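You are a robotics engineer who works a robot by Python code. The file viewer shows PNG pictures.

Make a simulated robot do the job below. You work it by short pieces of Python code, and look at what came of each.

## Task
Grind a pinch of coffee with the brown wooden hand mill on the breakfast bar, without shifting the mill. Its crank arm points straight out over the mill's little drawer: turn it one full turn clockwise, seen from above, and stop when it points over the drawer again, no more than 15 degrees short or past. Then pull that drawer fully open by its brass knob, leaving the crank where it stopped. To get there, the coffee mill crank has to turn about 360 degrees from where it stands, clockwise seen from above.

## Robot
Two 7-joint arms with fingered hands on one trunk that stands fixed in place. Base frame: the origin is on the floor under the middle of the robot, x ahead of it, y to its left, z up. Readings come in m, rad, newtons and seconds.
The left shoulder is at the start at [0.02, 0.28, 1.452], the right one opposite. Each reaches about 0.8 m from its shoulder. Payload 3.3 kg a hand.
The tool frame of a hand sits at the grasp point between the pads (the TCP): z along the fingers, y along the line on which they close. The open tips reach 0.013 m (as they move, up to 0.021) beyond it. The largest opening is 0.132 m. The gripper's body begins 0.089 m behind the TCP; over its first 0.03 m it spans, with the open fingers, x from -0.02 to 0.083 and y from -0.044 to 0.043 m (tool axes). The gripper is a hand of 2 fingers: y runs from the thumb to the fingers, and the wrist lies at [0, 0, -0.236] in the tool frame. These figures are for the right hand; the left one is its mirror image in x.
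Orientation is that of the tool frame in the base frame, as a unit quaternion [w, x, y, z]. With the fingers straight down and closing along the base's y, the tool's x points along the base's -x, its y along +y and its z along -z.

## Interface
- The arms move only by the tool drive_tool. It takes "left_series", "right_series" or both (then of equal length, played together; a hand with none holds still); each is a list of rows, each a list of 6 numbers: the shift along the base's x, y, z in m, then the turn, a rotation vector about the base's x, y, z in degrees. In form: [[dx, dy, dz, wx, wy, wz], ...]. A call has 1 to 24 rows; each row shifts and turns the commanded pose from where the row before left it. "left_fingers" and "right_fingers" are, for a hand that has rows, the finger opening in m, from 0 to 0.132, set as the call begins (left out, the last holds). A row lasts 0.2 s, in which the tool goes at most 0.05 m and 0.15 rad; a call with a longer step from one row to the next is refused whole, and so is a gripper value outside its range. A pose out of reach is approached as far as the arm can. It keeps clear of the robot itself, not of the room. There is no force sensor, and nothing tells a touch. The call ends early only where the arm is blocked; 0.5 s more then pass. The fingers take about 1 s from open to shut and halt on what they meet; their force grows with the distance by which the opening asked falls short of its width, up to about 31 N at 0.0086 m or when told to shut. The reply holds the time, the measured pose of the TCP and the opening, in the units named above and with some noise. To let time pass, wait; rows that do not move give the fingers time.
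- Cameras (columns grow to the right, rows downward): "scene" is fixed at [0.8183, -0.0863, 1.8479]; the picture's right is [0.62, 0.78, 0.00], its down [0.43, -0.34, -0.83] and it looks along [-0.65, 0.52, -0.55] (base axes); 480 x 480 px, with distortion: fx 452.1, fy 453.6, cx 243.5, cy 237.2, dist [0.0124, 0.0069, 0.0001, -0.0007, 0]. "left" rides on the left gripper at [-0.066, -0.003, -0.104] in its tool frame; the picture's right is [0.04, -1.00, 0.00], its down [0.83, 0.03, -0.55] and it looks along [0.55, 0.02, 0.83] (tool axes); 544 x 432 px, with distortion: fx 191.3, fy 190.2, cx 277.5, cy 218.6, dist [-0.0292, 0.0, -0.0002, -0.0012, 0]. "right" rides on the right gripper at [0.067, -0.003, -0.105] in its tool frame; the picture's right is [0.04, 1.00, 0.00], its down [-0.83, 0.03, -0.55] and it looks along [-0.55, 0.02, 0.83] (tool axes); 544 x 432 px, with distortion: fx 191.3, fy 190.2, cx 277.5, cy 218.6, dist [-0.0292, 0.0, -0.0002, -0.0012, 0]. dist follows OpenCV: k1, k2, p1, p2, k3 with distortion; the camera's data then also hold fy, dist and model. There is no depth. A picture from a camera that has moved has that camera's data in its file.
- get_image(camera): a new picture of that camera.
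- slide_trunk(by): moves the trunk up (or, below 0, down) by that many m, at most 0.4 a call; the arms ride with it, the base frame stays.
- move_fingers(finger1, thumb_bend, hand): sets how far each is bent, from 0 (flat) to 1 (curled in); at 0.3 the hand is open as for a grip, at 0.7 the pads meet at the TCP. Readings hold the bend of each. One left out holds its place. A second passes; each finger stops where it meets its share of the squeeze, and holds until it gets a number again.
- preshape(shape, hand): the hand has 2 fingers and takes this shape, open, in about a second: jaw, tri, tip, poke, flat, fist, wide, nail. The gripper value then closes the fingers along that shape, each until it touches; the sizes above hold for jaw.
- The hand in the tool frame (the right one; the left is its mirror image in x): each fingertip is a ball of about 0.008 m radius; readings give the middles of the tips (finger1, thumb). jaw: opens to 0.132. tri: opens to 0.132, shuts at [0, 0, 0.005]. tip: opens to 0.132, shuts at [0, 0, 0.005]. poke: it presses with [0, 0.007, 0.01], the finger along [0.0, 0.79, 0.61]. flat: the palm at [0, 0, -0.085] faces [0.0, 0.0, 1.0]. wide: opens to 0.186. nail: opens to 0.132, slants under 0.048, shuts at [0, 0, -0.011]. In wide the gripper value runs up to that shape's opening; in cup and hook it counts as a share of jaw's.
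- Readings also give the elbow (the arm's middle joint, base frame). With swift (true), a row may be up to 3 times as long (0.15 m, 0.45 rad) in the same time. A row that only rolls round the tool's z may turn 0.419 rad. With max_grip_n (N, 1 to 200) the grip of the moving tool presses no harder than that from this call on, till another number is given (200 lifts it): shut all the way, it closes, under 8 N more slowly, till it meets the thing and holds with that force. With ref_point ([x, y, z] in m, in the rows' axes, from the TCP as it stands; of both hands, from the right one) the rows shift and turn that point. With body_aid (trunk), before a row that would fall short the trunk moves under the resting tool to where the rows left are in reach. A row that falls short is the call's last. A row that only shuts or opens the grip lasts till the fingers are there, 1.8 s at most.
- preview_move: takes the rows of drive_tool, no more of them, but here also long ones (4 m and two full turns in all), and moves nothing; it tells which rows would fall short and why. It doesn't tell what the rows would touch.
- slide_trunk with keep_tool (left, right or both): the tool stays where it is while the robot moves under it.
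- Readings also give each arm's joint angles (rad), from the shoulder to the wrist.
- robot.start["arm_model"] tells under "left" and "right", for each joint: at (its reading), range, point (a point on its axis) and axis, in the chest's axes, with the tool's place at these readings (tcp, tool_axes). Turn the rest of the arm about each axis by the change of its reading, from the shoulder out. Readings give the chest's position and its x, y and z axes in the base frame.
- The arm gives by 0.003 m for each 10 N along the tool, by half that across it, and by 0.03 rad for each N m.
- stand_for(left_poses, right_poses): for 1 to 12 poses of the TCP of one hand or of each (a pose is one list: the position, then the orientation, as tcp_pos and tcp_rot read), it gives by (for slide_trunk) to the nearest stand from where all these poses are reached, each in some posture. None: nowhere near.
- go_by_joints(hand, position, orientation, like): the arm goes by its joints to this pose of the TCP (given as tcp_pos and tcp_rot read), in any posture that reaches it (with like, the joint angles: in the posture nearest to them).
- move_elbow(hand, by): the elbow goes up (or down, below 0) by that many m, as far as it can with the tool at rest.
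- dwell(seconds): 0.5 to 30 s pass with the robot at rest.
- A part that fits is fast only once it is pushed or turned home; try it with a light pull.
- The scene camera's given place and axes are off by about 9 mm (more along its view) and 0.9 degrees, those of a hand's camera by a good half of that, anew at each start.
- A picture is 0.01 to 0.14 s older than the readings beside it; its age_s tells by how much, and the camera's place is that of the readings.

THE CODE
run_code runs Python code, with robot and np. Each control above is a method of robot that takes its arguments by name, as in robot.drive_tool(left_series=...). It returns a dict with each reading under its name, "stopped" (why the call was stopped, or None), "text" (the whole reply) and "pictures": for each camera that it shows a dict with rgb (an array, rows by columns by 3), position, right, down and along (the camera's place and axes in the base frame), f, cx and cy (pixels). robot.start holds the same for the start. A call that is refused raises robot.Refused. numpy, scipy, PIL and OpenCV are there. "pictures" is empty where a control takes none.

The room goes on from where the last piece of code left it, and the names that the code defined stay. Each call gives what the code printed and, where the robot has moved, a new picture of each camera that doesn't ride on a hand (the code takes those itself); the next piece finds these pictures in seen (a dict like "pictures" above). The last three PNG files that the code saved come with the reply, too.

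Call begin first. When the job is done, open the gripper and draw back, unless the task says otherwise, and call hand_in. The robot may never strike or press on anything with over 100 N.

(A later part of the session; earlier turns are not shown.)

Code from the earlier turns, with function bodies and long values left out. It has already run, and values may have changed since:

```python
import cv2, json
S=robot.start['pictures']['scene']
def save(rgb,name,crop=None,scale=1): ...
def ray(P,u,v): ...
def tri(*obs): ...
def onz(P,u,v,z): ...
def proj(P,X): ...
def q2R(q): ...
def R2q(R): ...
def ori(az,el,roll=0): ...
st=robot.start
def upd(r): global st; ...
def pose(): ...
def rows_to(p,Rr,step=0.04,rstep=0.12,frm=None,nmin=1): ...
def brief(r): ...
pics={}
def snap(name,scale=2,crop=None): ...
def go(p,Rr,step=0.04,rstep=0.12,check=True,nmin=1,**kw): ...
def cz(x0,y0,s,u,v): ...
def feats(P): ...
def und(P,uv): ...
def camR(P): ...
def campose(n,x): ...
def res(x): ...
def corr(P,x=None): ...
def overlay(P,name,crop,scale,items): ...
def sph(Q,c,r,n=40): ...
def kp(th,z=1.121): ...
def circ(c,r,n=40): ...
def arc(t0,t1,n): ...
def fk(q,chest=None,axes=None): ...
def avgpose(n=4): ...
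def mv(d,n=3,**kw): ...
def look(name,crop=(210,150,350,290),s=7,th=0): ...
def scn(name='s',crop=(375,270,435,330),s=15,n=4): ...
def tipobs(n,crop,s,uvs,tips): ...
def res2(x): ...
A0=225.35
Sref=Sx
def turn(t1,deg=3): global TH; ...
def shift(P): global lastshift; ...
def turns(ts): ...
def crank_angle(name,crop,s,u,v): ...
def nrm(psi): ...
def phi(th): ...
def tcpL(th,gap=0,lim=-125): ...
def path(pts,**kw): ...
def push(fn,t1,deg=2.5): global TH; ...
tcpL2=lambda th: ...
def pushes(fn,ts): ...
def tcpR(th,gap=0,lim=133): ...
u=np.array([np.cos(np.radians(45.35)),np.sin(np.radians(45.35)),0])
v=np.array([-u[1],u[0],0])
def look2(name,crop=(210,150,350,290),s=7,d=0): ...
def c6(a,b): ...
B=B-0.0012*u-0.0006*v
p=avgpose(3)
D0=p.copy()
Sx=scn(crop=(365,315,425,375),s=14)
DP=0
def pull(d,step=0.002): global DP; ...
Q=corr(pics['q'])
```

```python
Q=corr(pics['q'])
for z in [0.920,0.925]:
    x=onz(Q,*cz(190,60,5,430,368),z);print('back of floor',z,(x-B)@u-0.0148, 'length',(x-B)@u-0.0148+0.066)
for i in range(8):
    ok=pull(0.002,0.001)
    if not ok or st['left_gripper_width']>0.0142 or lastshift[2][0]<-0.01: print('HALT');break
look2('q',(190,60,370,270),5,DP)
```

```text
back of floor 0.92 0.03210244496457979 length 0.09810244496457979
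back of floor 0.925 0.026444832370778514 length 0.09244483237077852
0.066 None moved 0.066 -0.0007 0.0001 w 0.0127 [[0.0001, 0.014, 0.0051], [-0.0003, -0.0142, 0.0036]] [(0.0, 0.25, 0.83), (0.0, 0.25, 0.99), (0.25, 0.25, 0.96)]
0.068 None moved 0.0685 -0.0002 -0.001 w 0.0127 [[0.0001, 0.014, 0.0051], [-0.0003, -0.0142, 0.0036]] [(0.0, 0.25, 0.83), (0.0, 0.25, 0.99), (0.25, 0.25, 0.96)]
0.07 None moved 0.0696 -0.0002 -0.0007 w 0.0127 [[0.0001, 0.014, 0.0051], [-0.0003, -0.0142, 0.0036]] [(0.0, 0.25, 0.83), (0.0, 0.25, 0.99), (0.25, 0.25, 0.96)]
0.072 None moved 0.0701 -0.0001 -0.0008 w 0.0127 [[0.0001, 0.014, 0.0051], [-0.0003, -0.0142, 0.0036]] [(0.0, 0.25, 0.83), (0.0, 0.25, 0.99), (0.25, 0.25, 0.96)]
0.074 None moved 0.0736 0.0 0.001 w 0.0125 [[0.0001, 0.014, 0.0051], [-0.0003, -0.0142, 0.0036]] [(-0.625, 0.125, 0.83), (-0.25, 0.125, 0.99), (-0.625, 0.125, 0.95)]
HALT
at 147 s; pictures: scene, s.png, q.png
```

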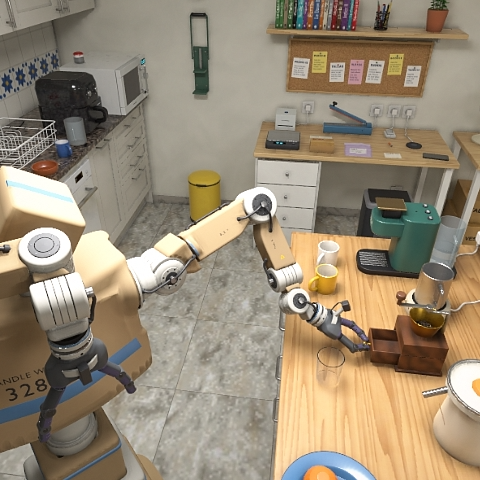

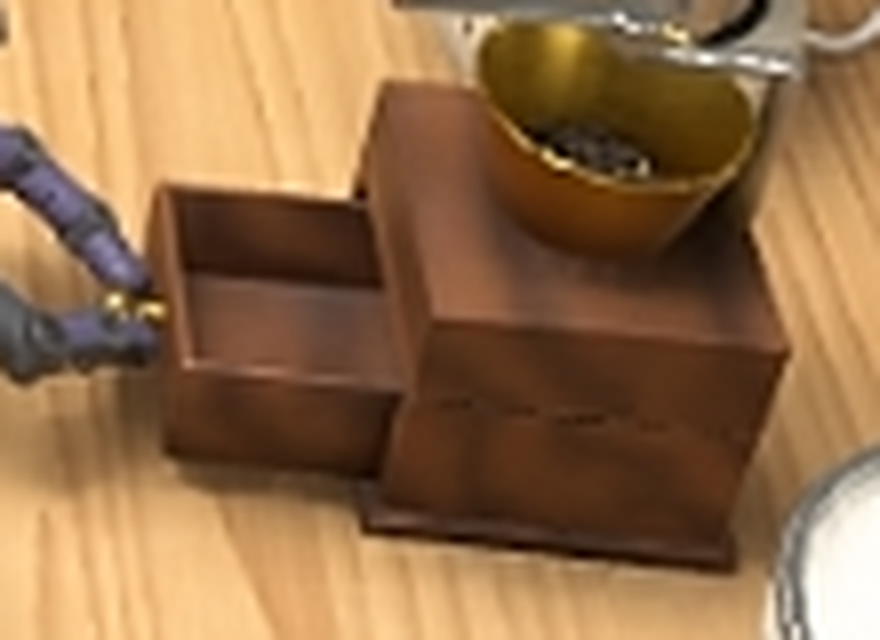

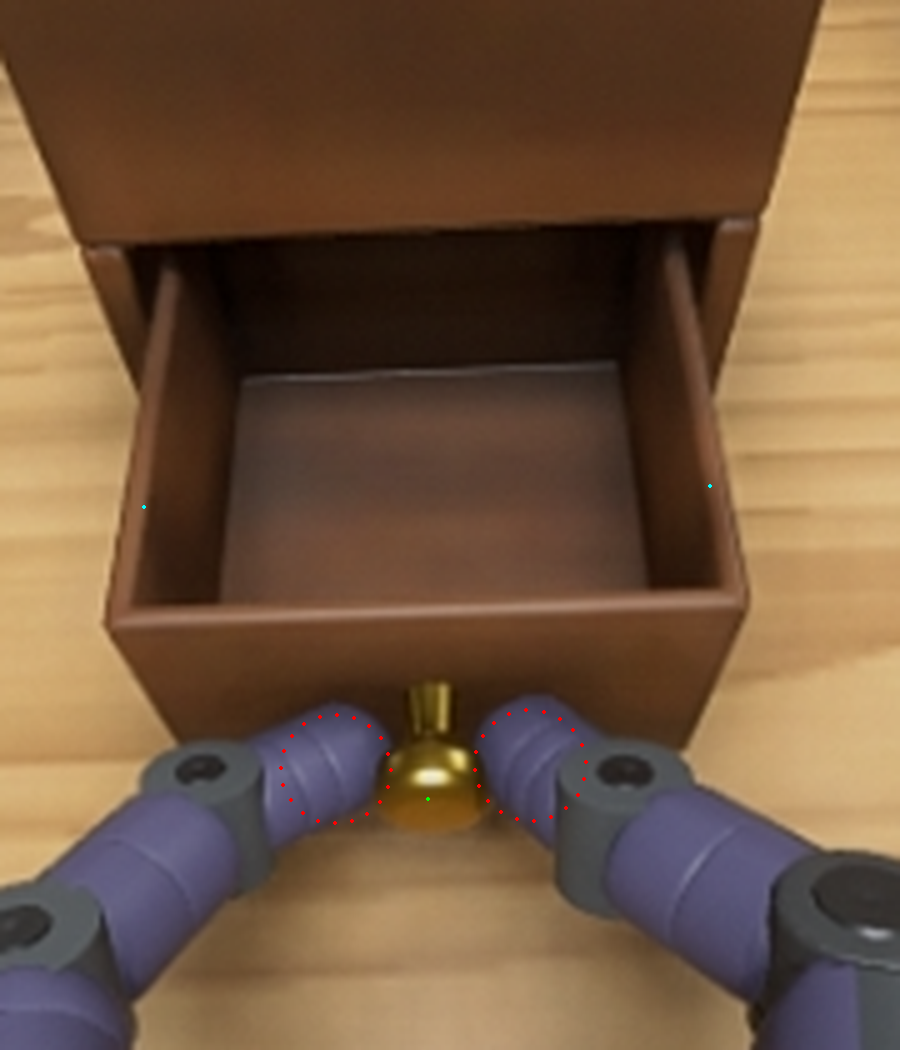

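```python
Sa=scn(n=6);pa=avgpose(4);look2('q1',(190,60,370,270),5,DP)
pull(0.0012,0.0006)
pb=avgpose(4);Sb=scn(n=6);look2('q2',(190,60,370,270),5,DP)
def ecc(A,Bm,box):
    x0,y0,x1,y1=box
    a=cv2.resize(cv2.cvtColor(A['rgb'],cv2.COLOR_RGB2GRAY)[y0:y1,x0:x1],None,fx=20,fy=20,interpolation=cv2.INTER_CUBIC)
    b=cv2.resize(cv2.cvtColor(Bm['rgb'],cv2.COLOR_RGB2GRAY)[y0-3:y1+3,x0-3:x1+3],None,fx=20,fy=20,interpolation=cv2.INTER_CUBIC)
    _,s,_,l=cv2.minMaxLoc(cv2.matchTemplate(b,a,cv2.TM_CCOEFF_NORMED));return (l[0]-60)/20,(l[1]-60)/20,round(s,2)
print('hand',(pa-pb)@u)
print('drawer',ecc(Sa,Sb,(366,352,378,366)),'mill',ecc(Sa,Sb,(436,338,452,358)),ecc(Sa,Sb,(406,308,446,338)))
print('hand cam: drawer',ecc(pics['q1'],pics['q2'],(205,172,345,192)),'box',ecc(pics['q1'],pics['q2'],(200,96,350,114)))
print('total mill',ecc(Sref,Sb,(436,338,452,358)),ecc(Sref,Sb,(406,315,446,338)))
```

```text
0.0752 None moved 0.0738 0.0 0.001 w 0.0125 [[0.0001, 0.014, 0.0051], [-0.0003, -0.0142, 0.0036]] [(-0.75, 0.125, 0.83), (-0.375, 0.125, 0.99), (-0.75, 0.125, 0.96)]
hand 0.0003370573011066422
drawer (-0.1, -0.05, 1.0) mill (-0.1, -0.05, 1.0) (-0.1, 0.0, 0.99)
hand cam: drawer (-0.15, 0.05, 1.0) box (-0.15, 0.05, 1.0)
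total mill (-0.8, 0.05, 0.99) (-0.85, 0.1, 0.93)
at 152 s; pictures: scene, q1.png, s.png, q2.png
```

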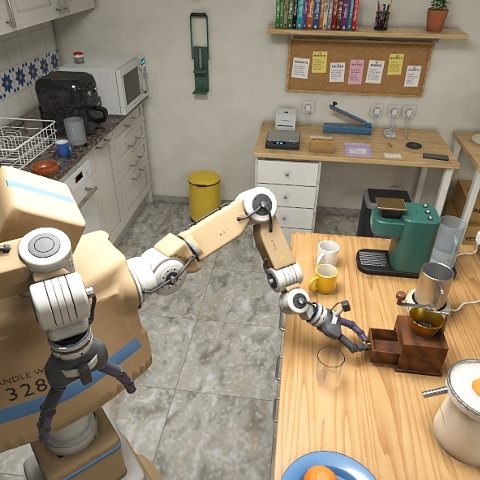

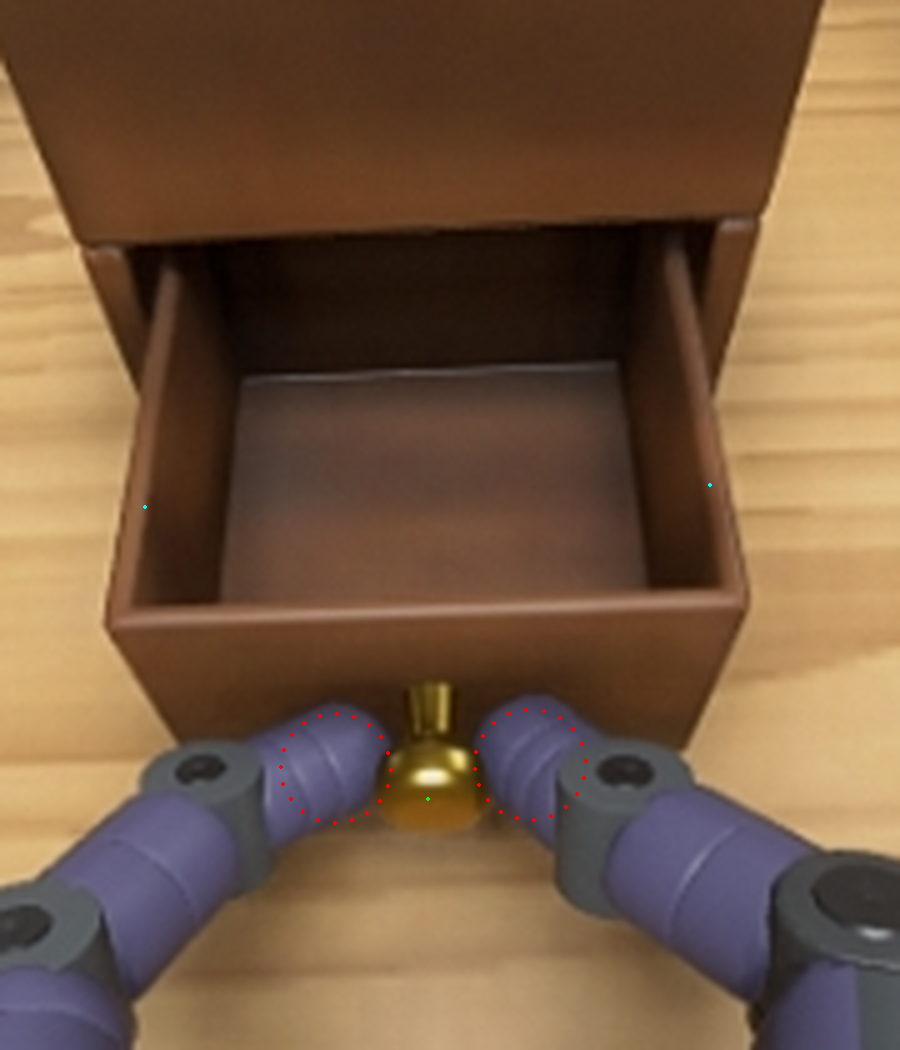

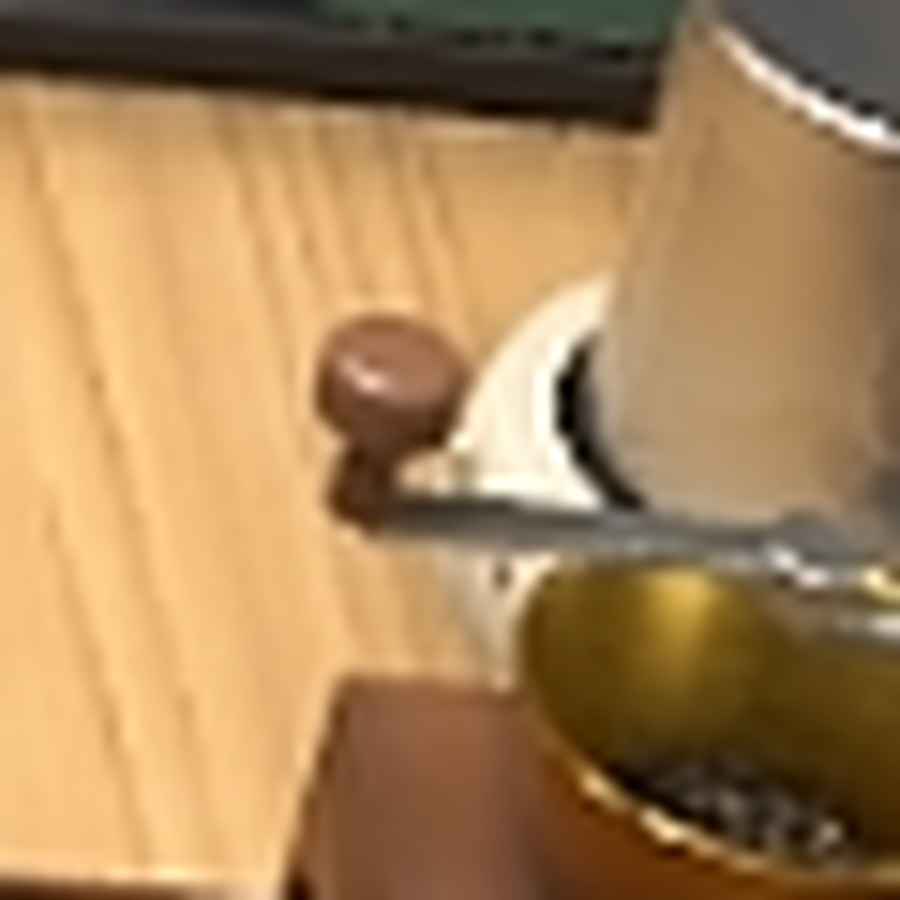

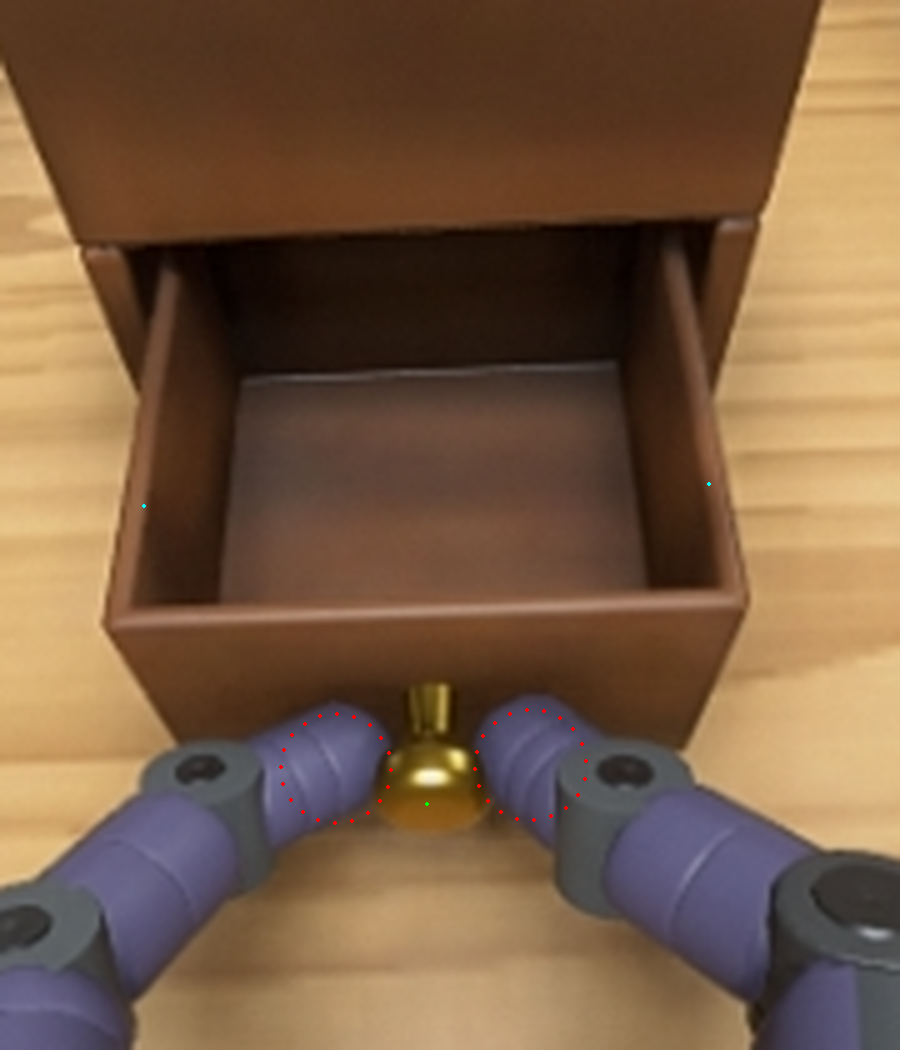

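```python
r=mv([0,0,0],6,left_fingers=0.03);print(r['left_gripper_width'])
Sc=scn(n=4);print('after opening: drawer',ecc(Sb,Sc,(372,352,382,366)),'mill',ecc(Sb,Sc,(436,338,452,358)))
mv(-0.012*u+[0,0,0.025],6)
mv(-0.01*u+[0,0,0.11],6)
mv([0,0,0.12],5)
r=mv([0,0,0],5,left_fingers=0.132,max_grip_n=200);brief(r)
Sd=scn(crop=(350,270,470,390),s=8,n=4);print('drawer',ecc(Sb,Sd,(372,352,382,366)),'mill',ecc(Sb,Sd,(436,338,452,358)),'total',ecc(Sref,Sd,(436,338,452,358)))
P=snap('end',5,(190,130,370,310))
```

```text
0.0303
after opening: drawer (0.1, 0.1, 0.98) mill (0.0, 0.0, 1.0)
t 160.4 stopped None pos [0.3075, 0.7023, 1.1996] rot [0.447, -0.336, 0.807, 0.187] w 0.1311 
  q [0.569, 2.463, -0.674, 2.075, -0.651, -0.19, -2.112] elb [-0.0702, 0.4775, 1.4109] chest [0.0063, 0.0037, 1.2119]
drawer (0.15, 0.05, 0.98) mill (0.0, 0.0, 1.0) total (-0.8, 0.05, 0.99)
at 160 s; pictures: scene, s.png, end.png
```

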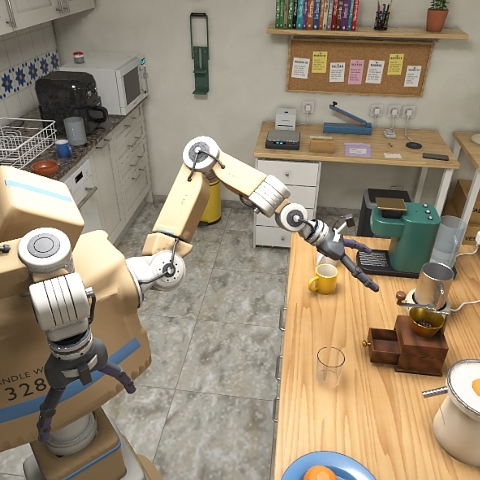

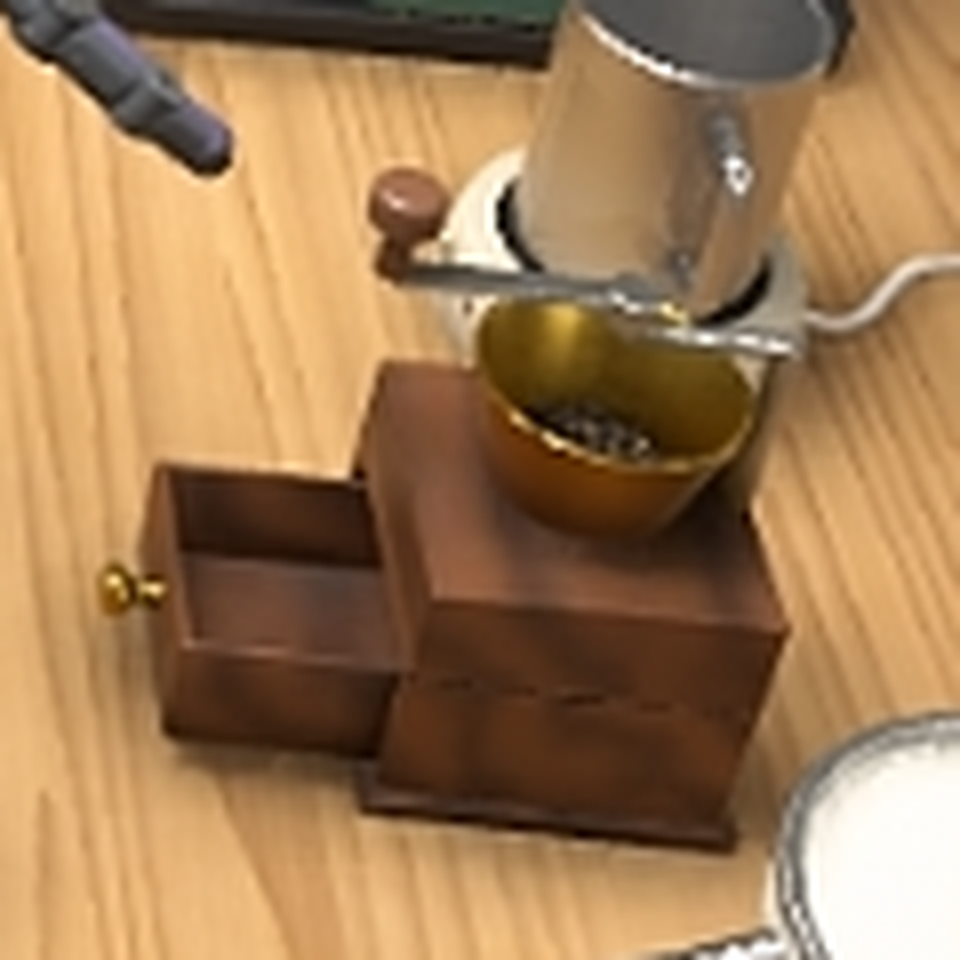

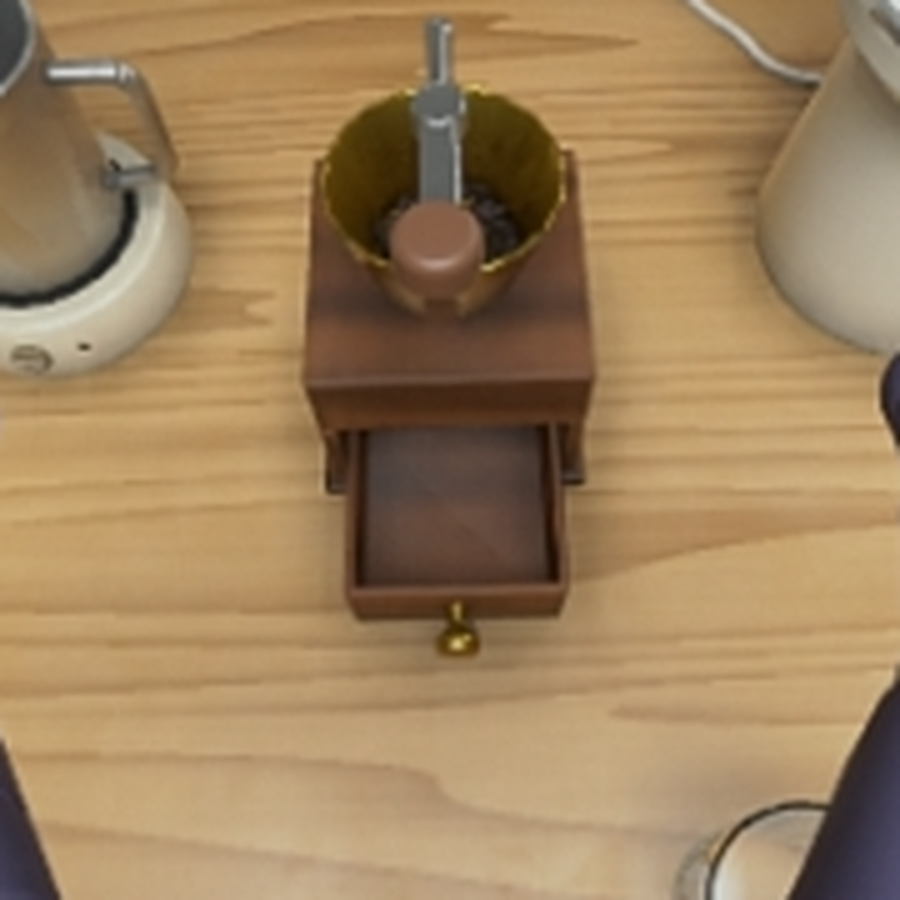

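```python
Q=corr(pics['end'])
k=onz(Q,*cz(190,130,5,436,233),1.128);c=onz(Q,*cz(190,130,5,437,101),1.0967)
print('crank heading',np.degrees(np.arctan2(*(k-c)[1::-1]))%360,'start',A0,'axis',c)
bk=onz(Q,*cz(190,130,5,458,640),0.9433);print('drawer out',(B-bk)@u)
go([0.27,0.64,1.27],ori(45,40))
upd(robot.dwell(seconds=2))
Se=robot.get_image(camera='scene')['pictures']['scene']
save(np.hstack([S['rgb'][190:,270:],Se['rgb'][190:,270:]]),'cmp.png',None,3)
```

```text
crank heading 225.0 start 225.35 axis [0.4204 0.8179 1.0967]
drawer out 0.07160212096815526
t 161.4 stopped None pos [0.2686, 0.6415, 1.2695] rot [0.393, -0.347, 0.837, 0.16] w 0.1311 
  q [0.674, 2.51, -0.267, 2.032, -1.131, 0.19, -2.079] elb [-0.0953, 0.4552, 1.4093] chest [0.0054, 0.0032, 1.2115]
at 163 s; pictures: scene, cmp.png
```

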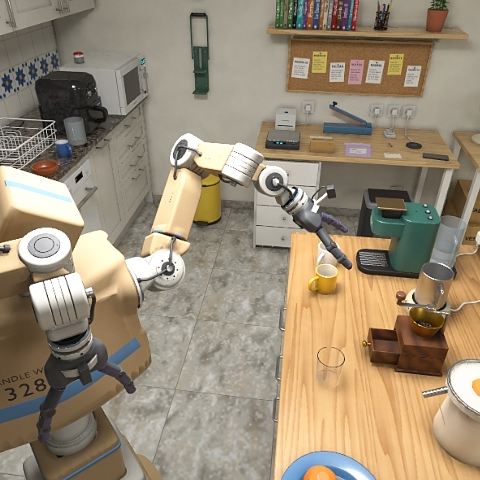

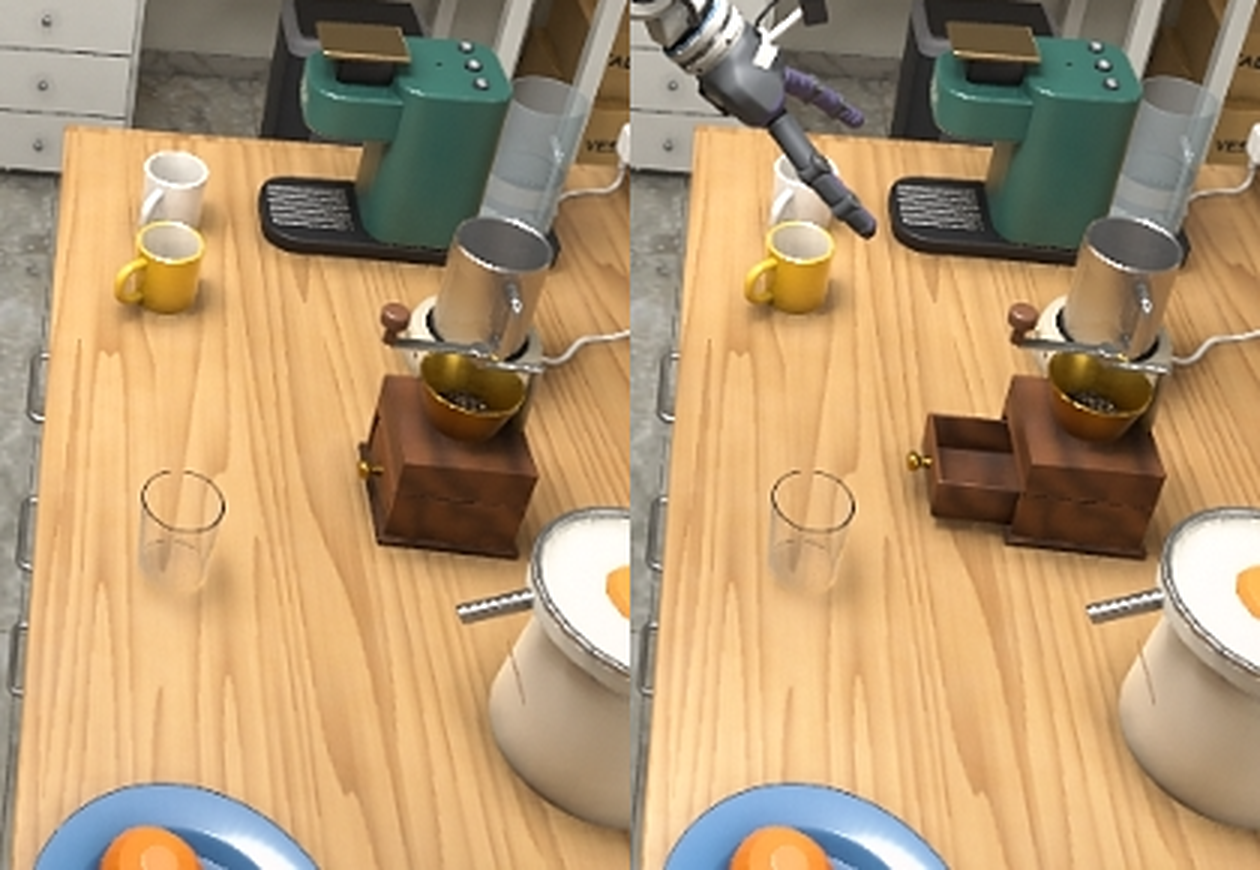

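Request:
hand_in()

```text
Handed in.
```

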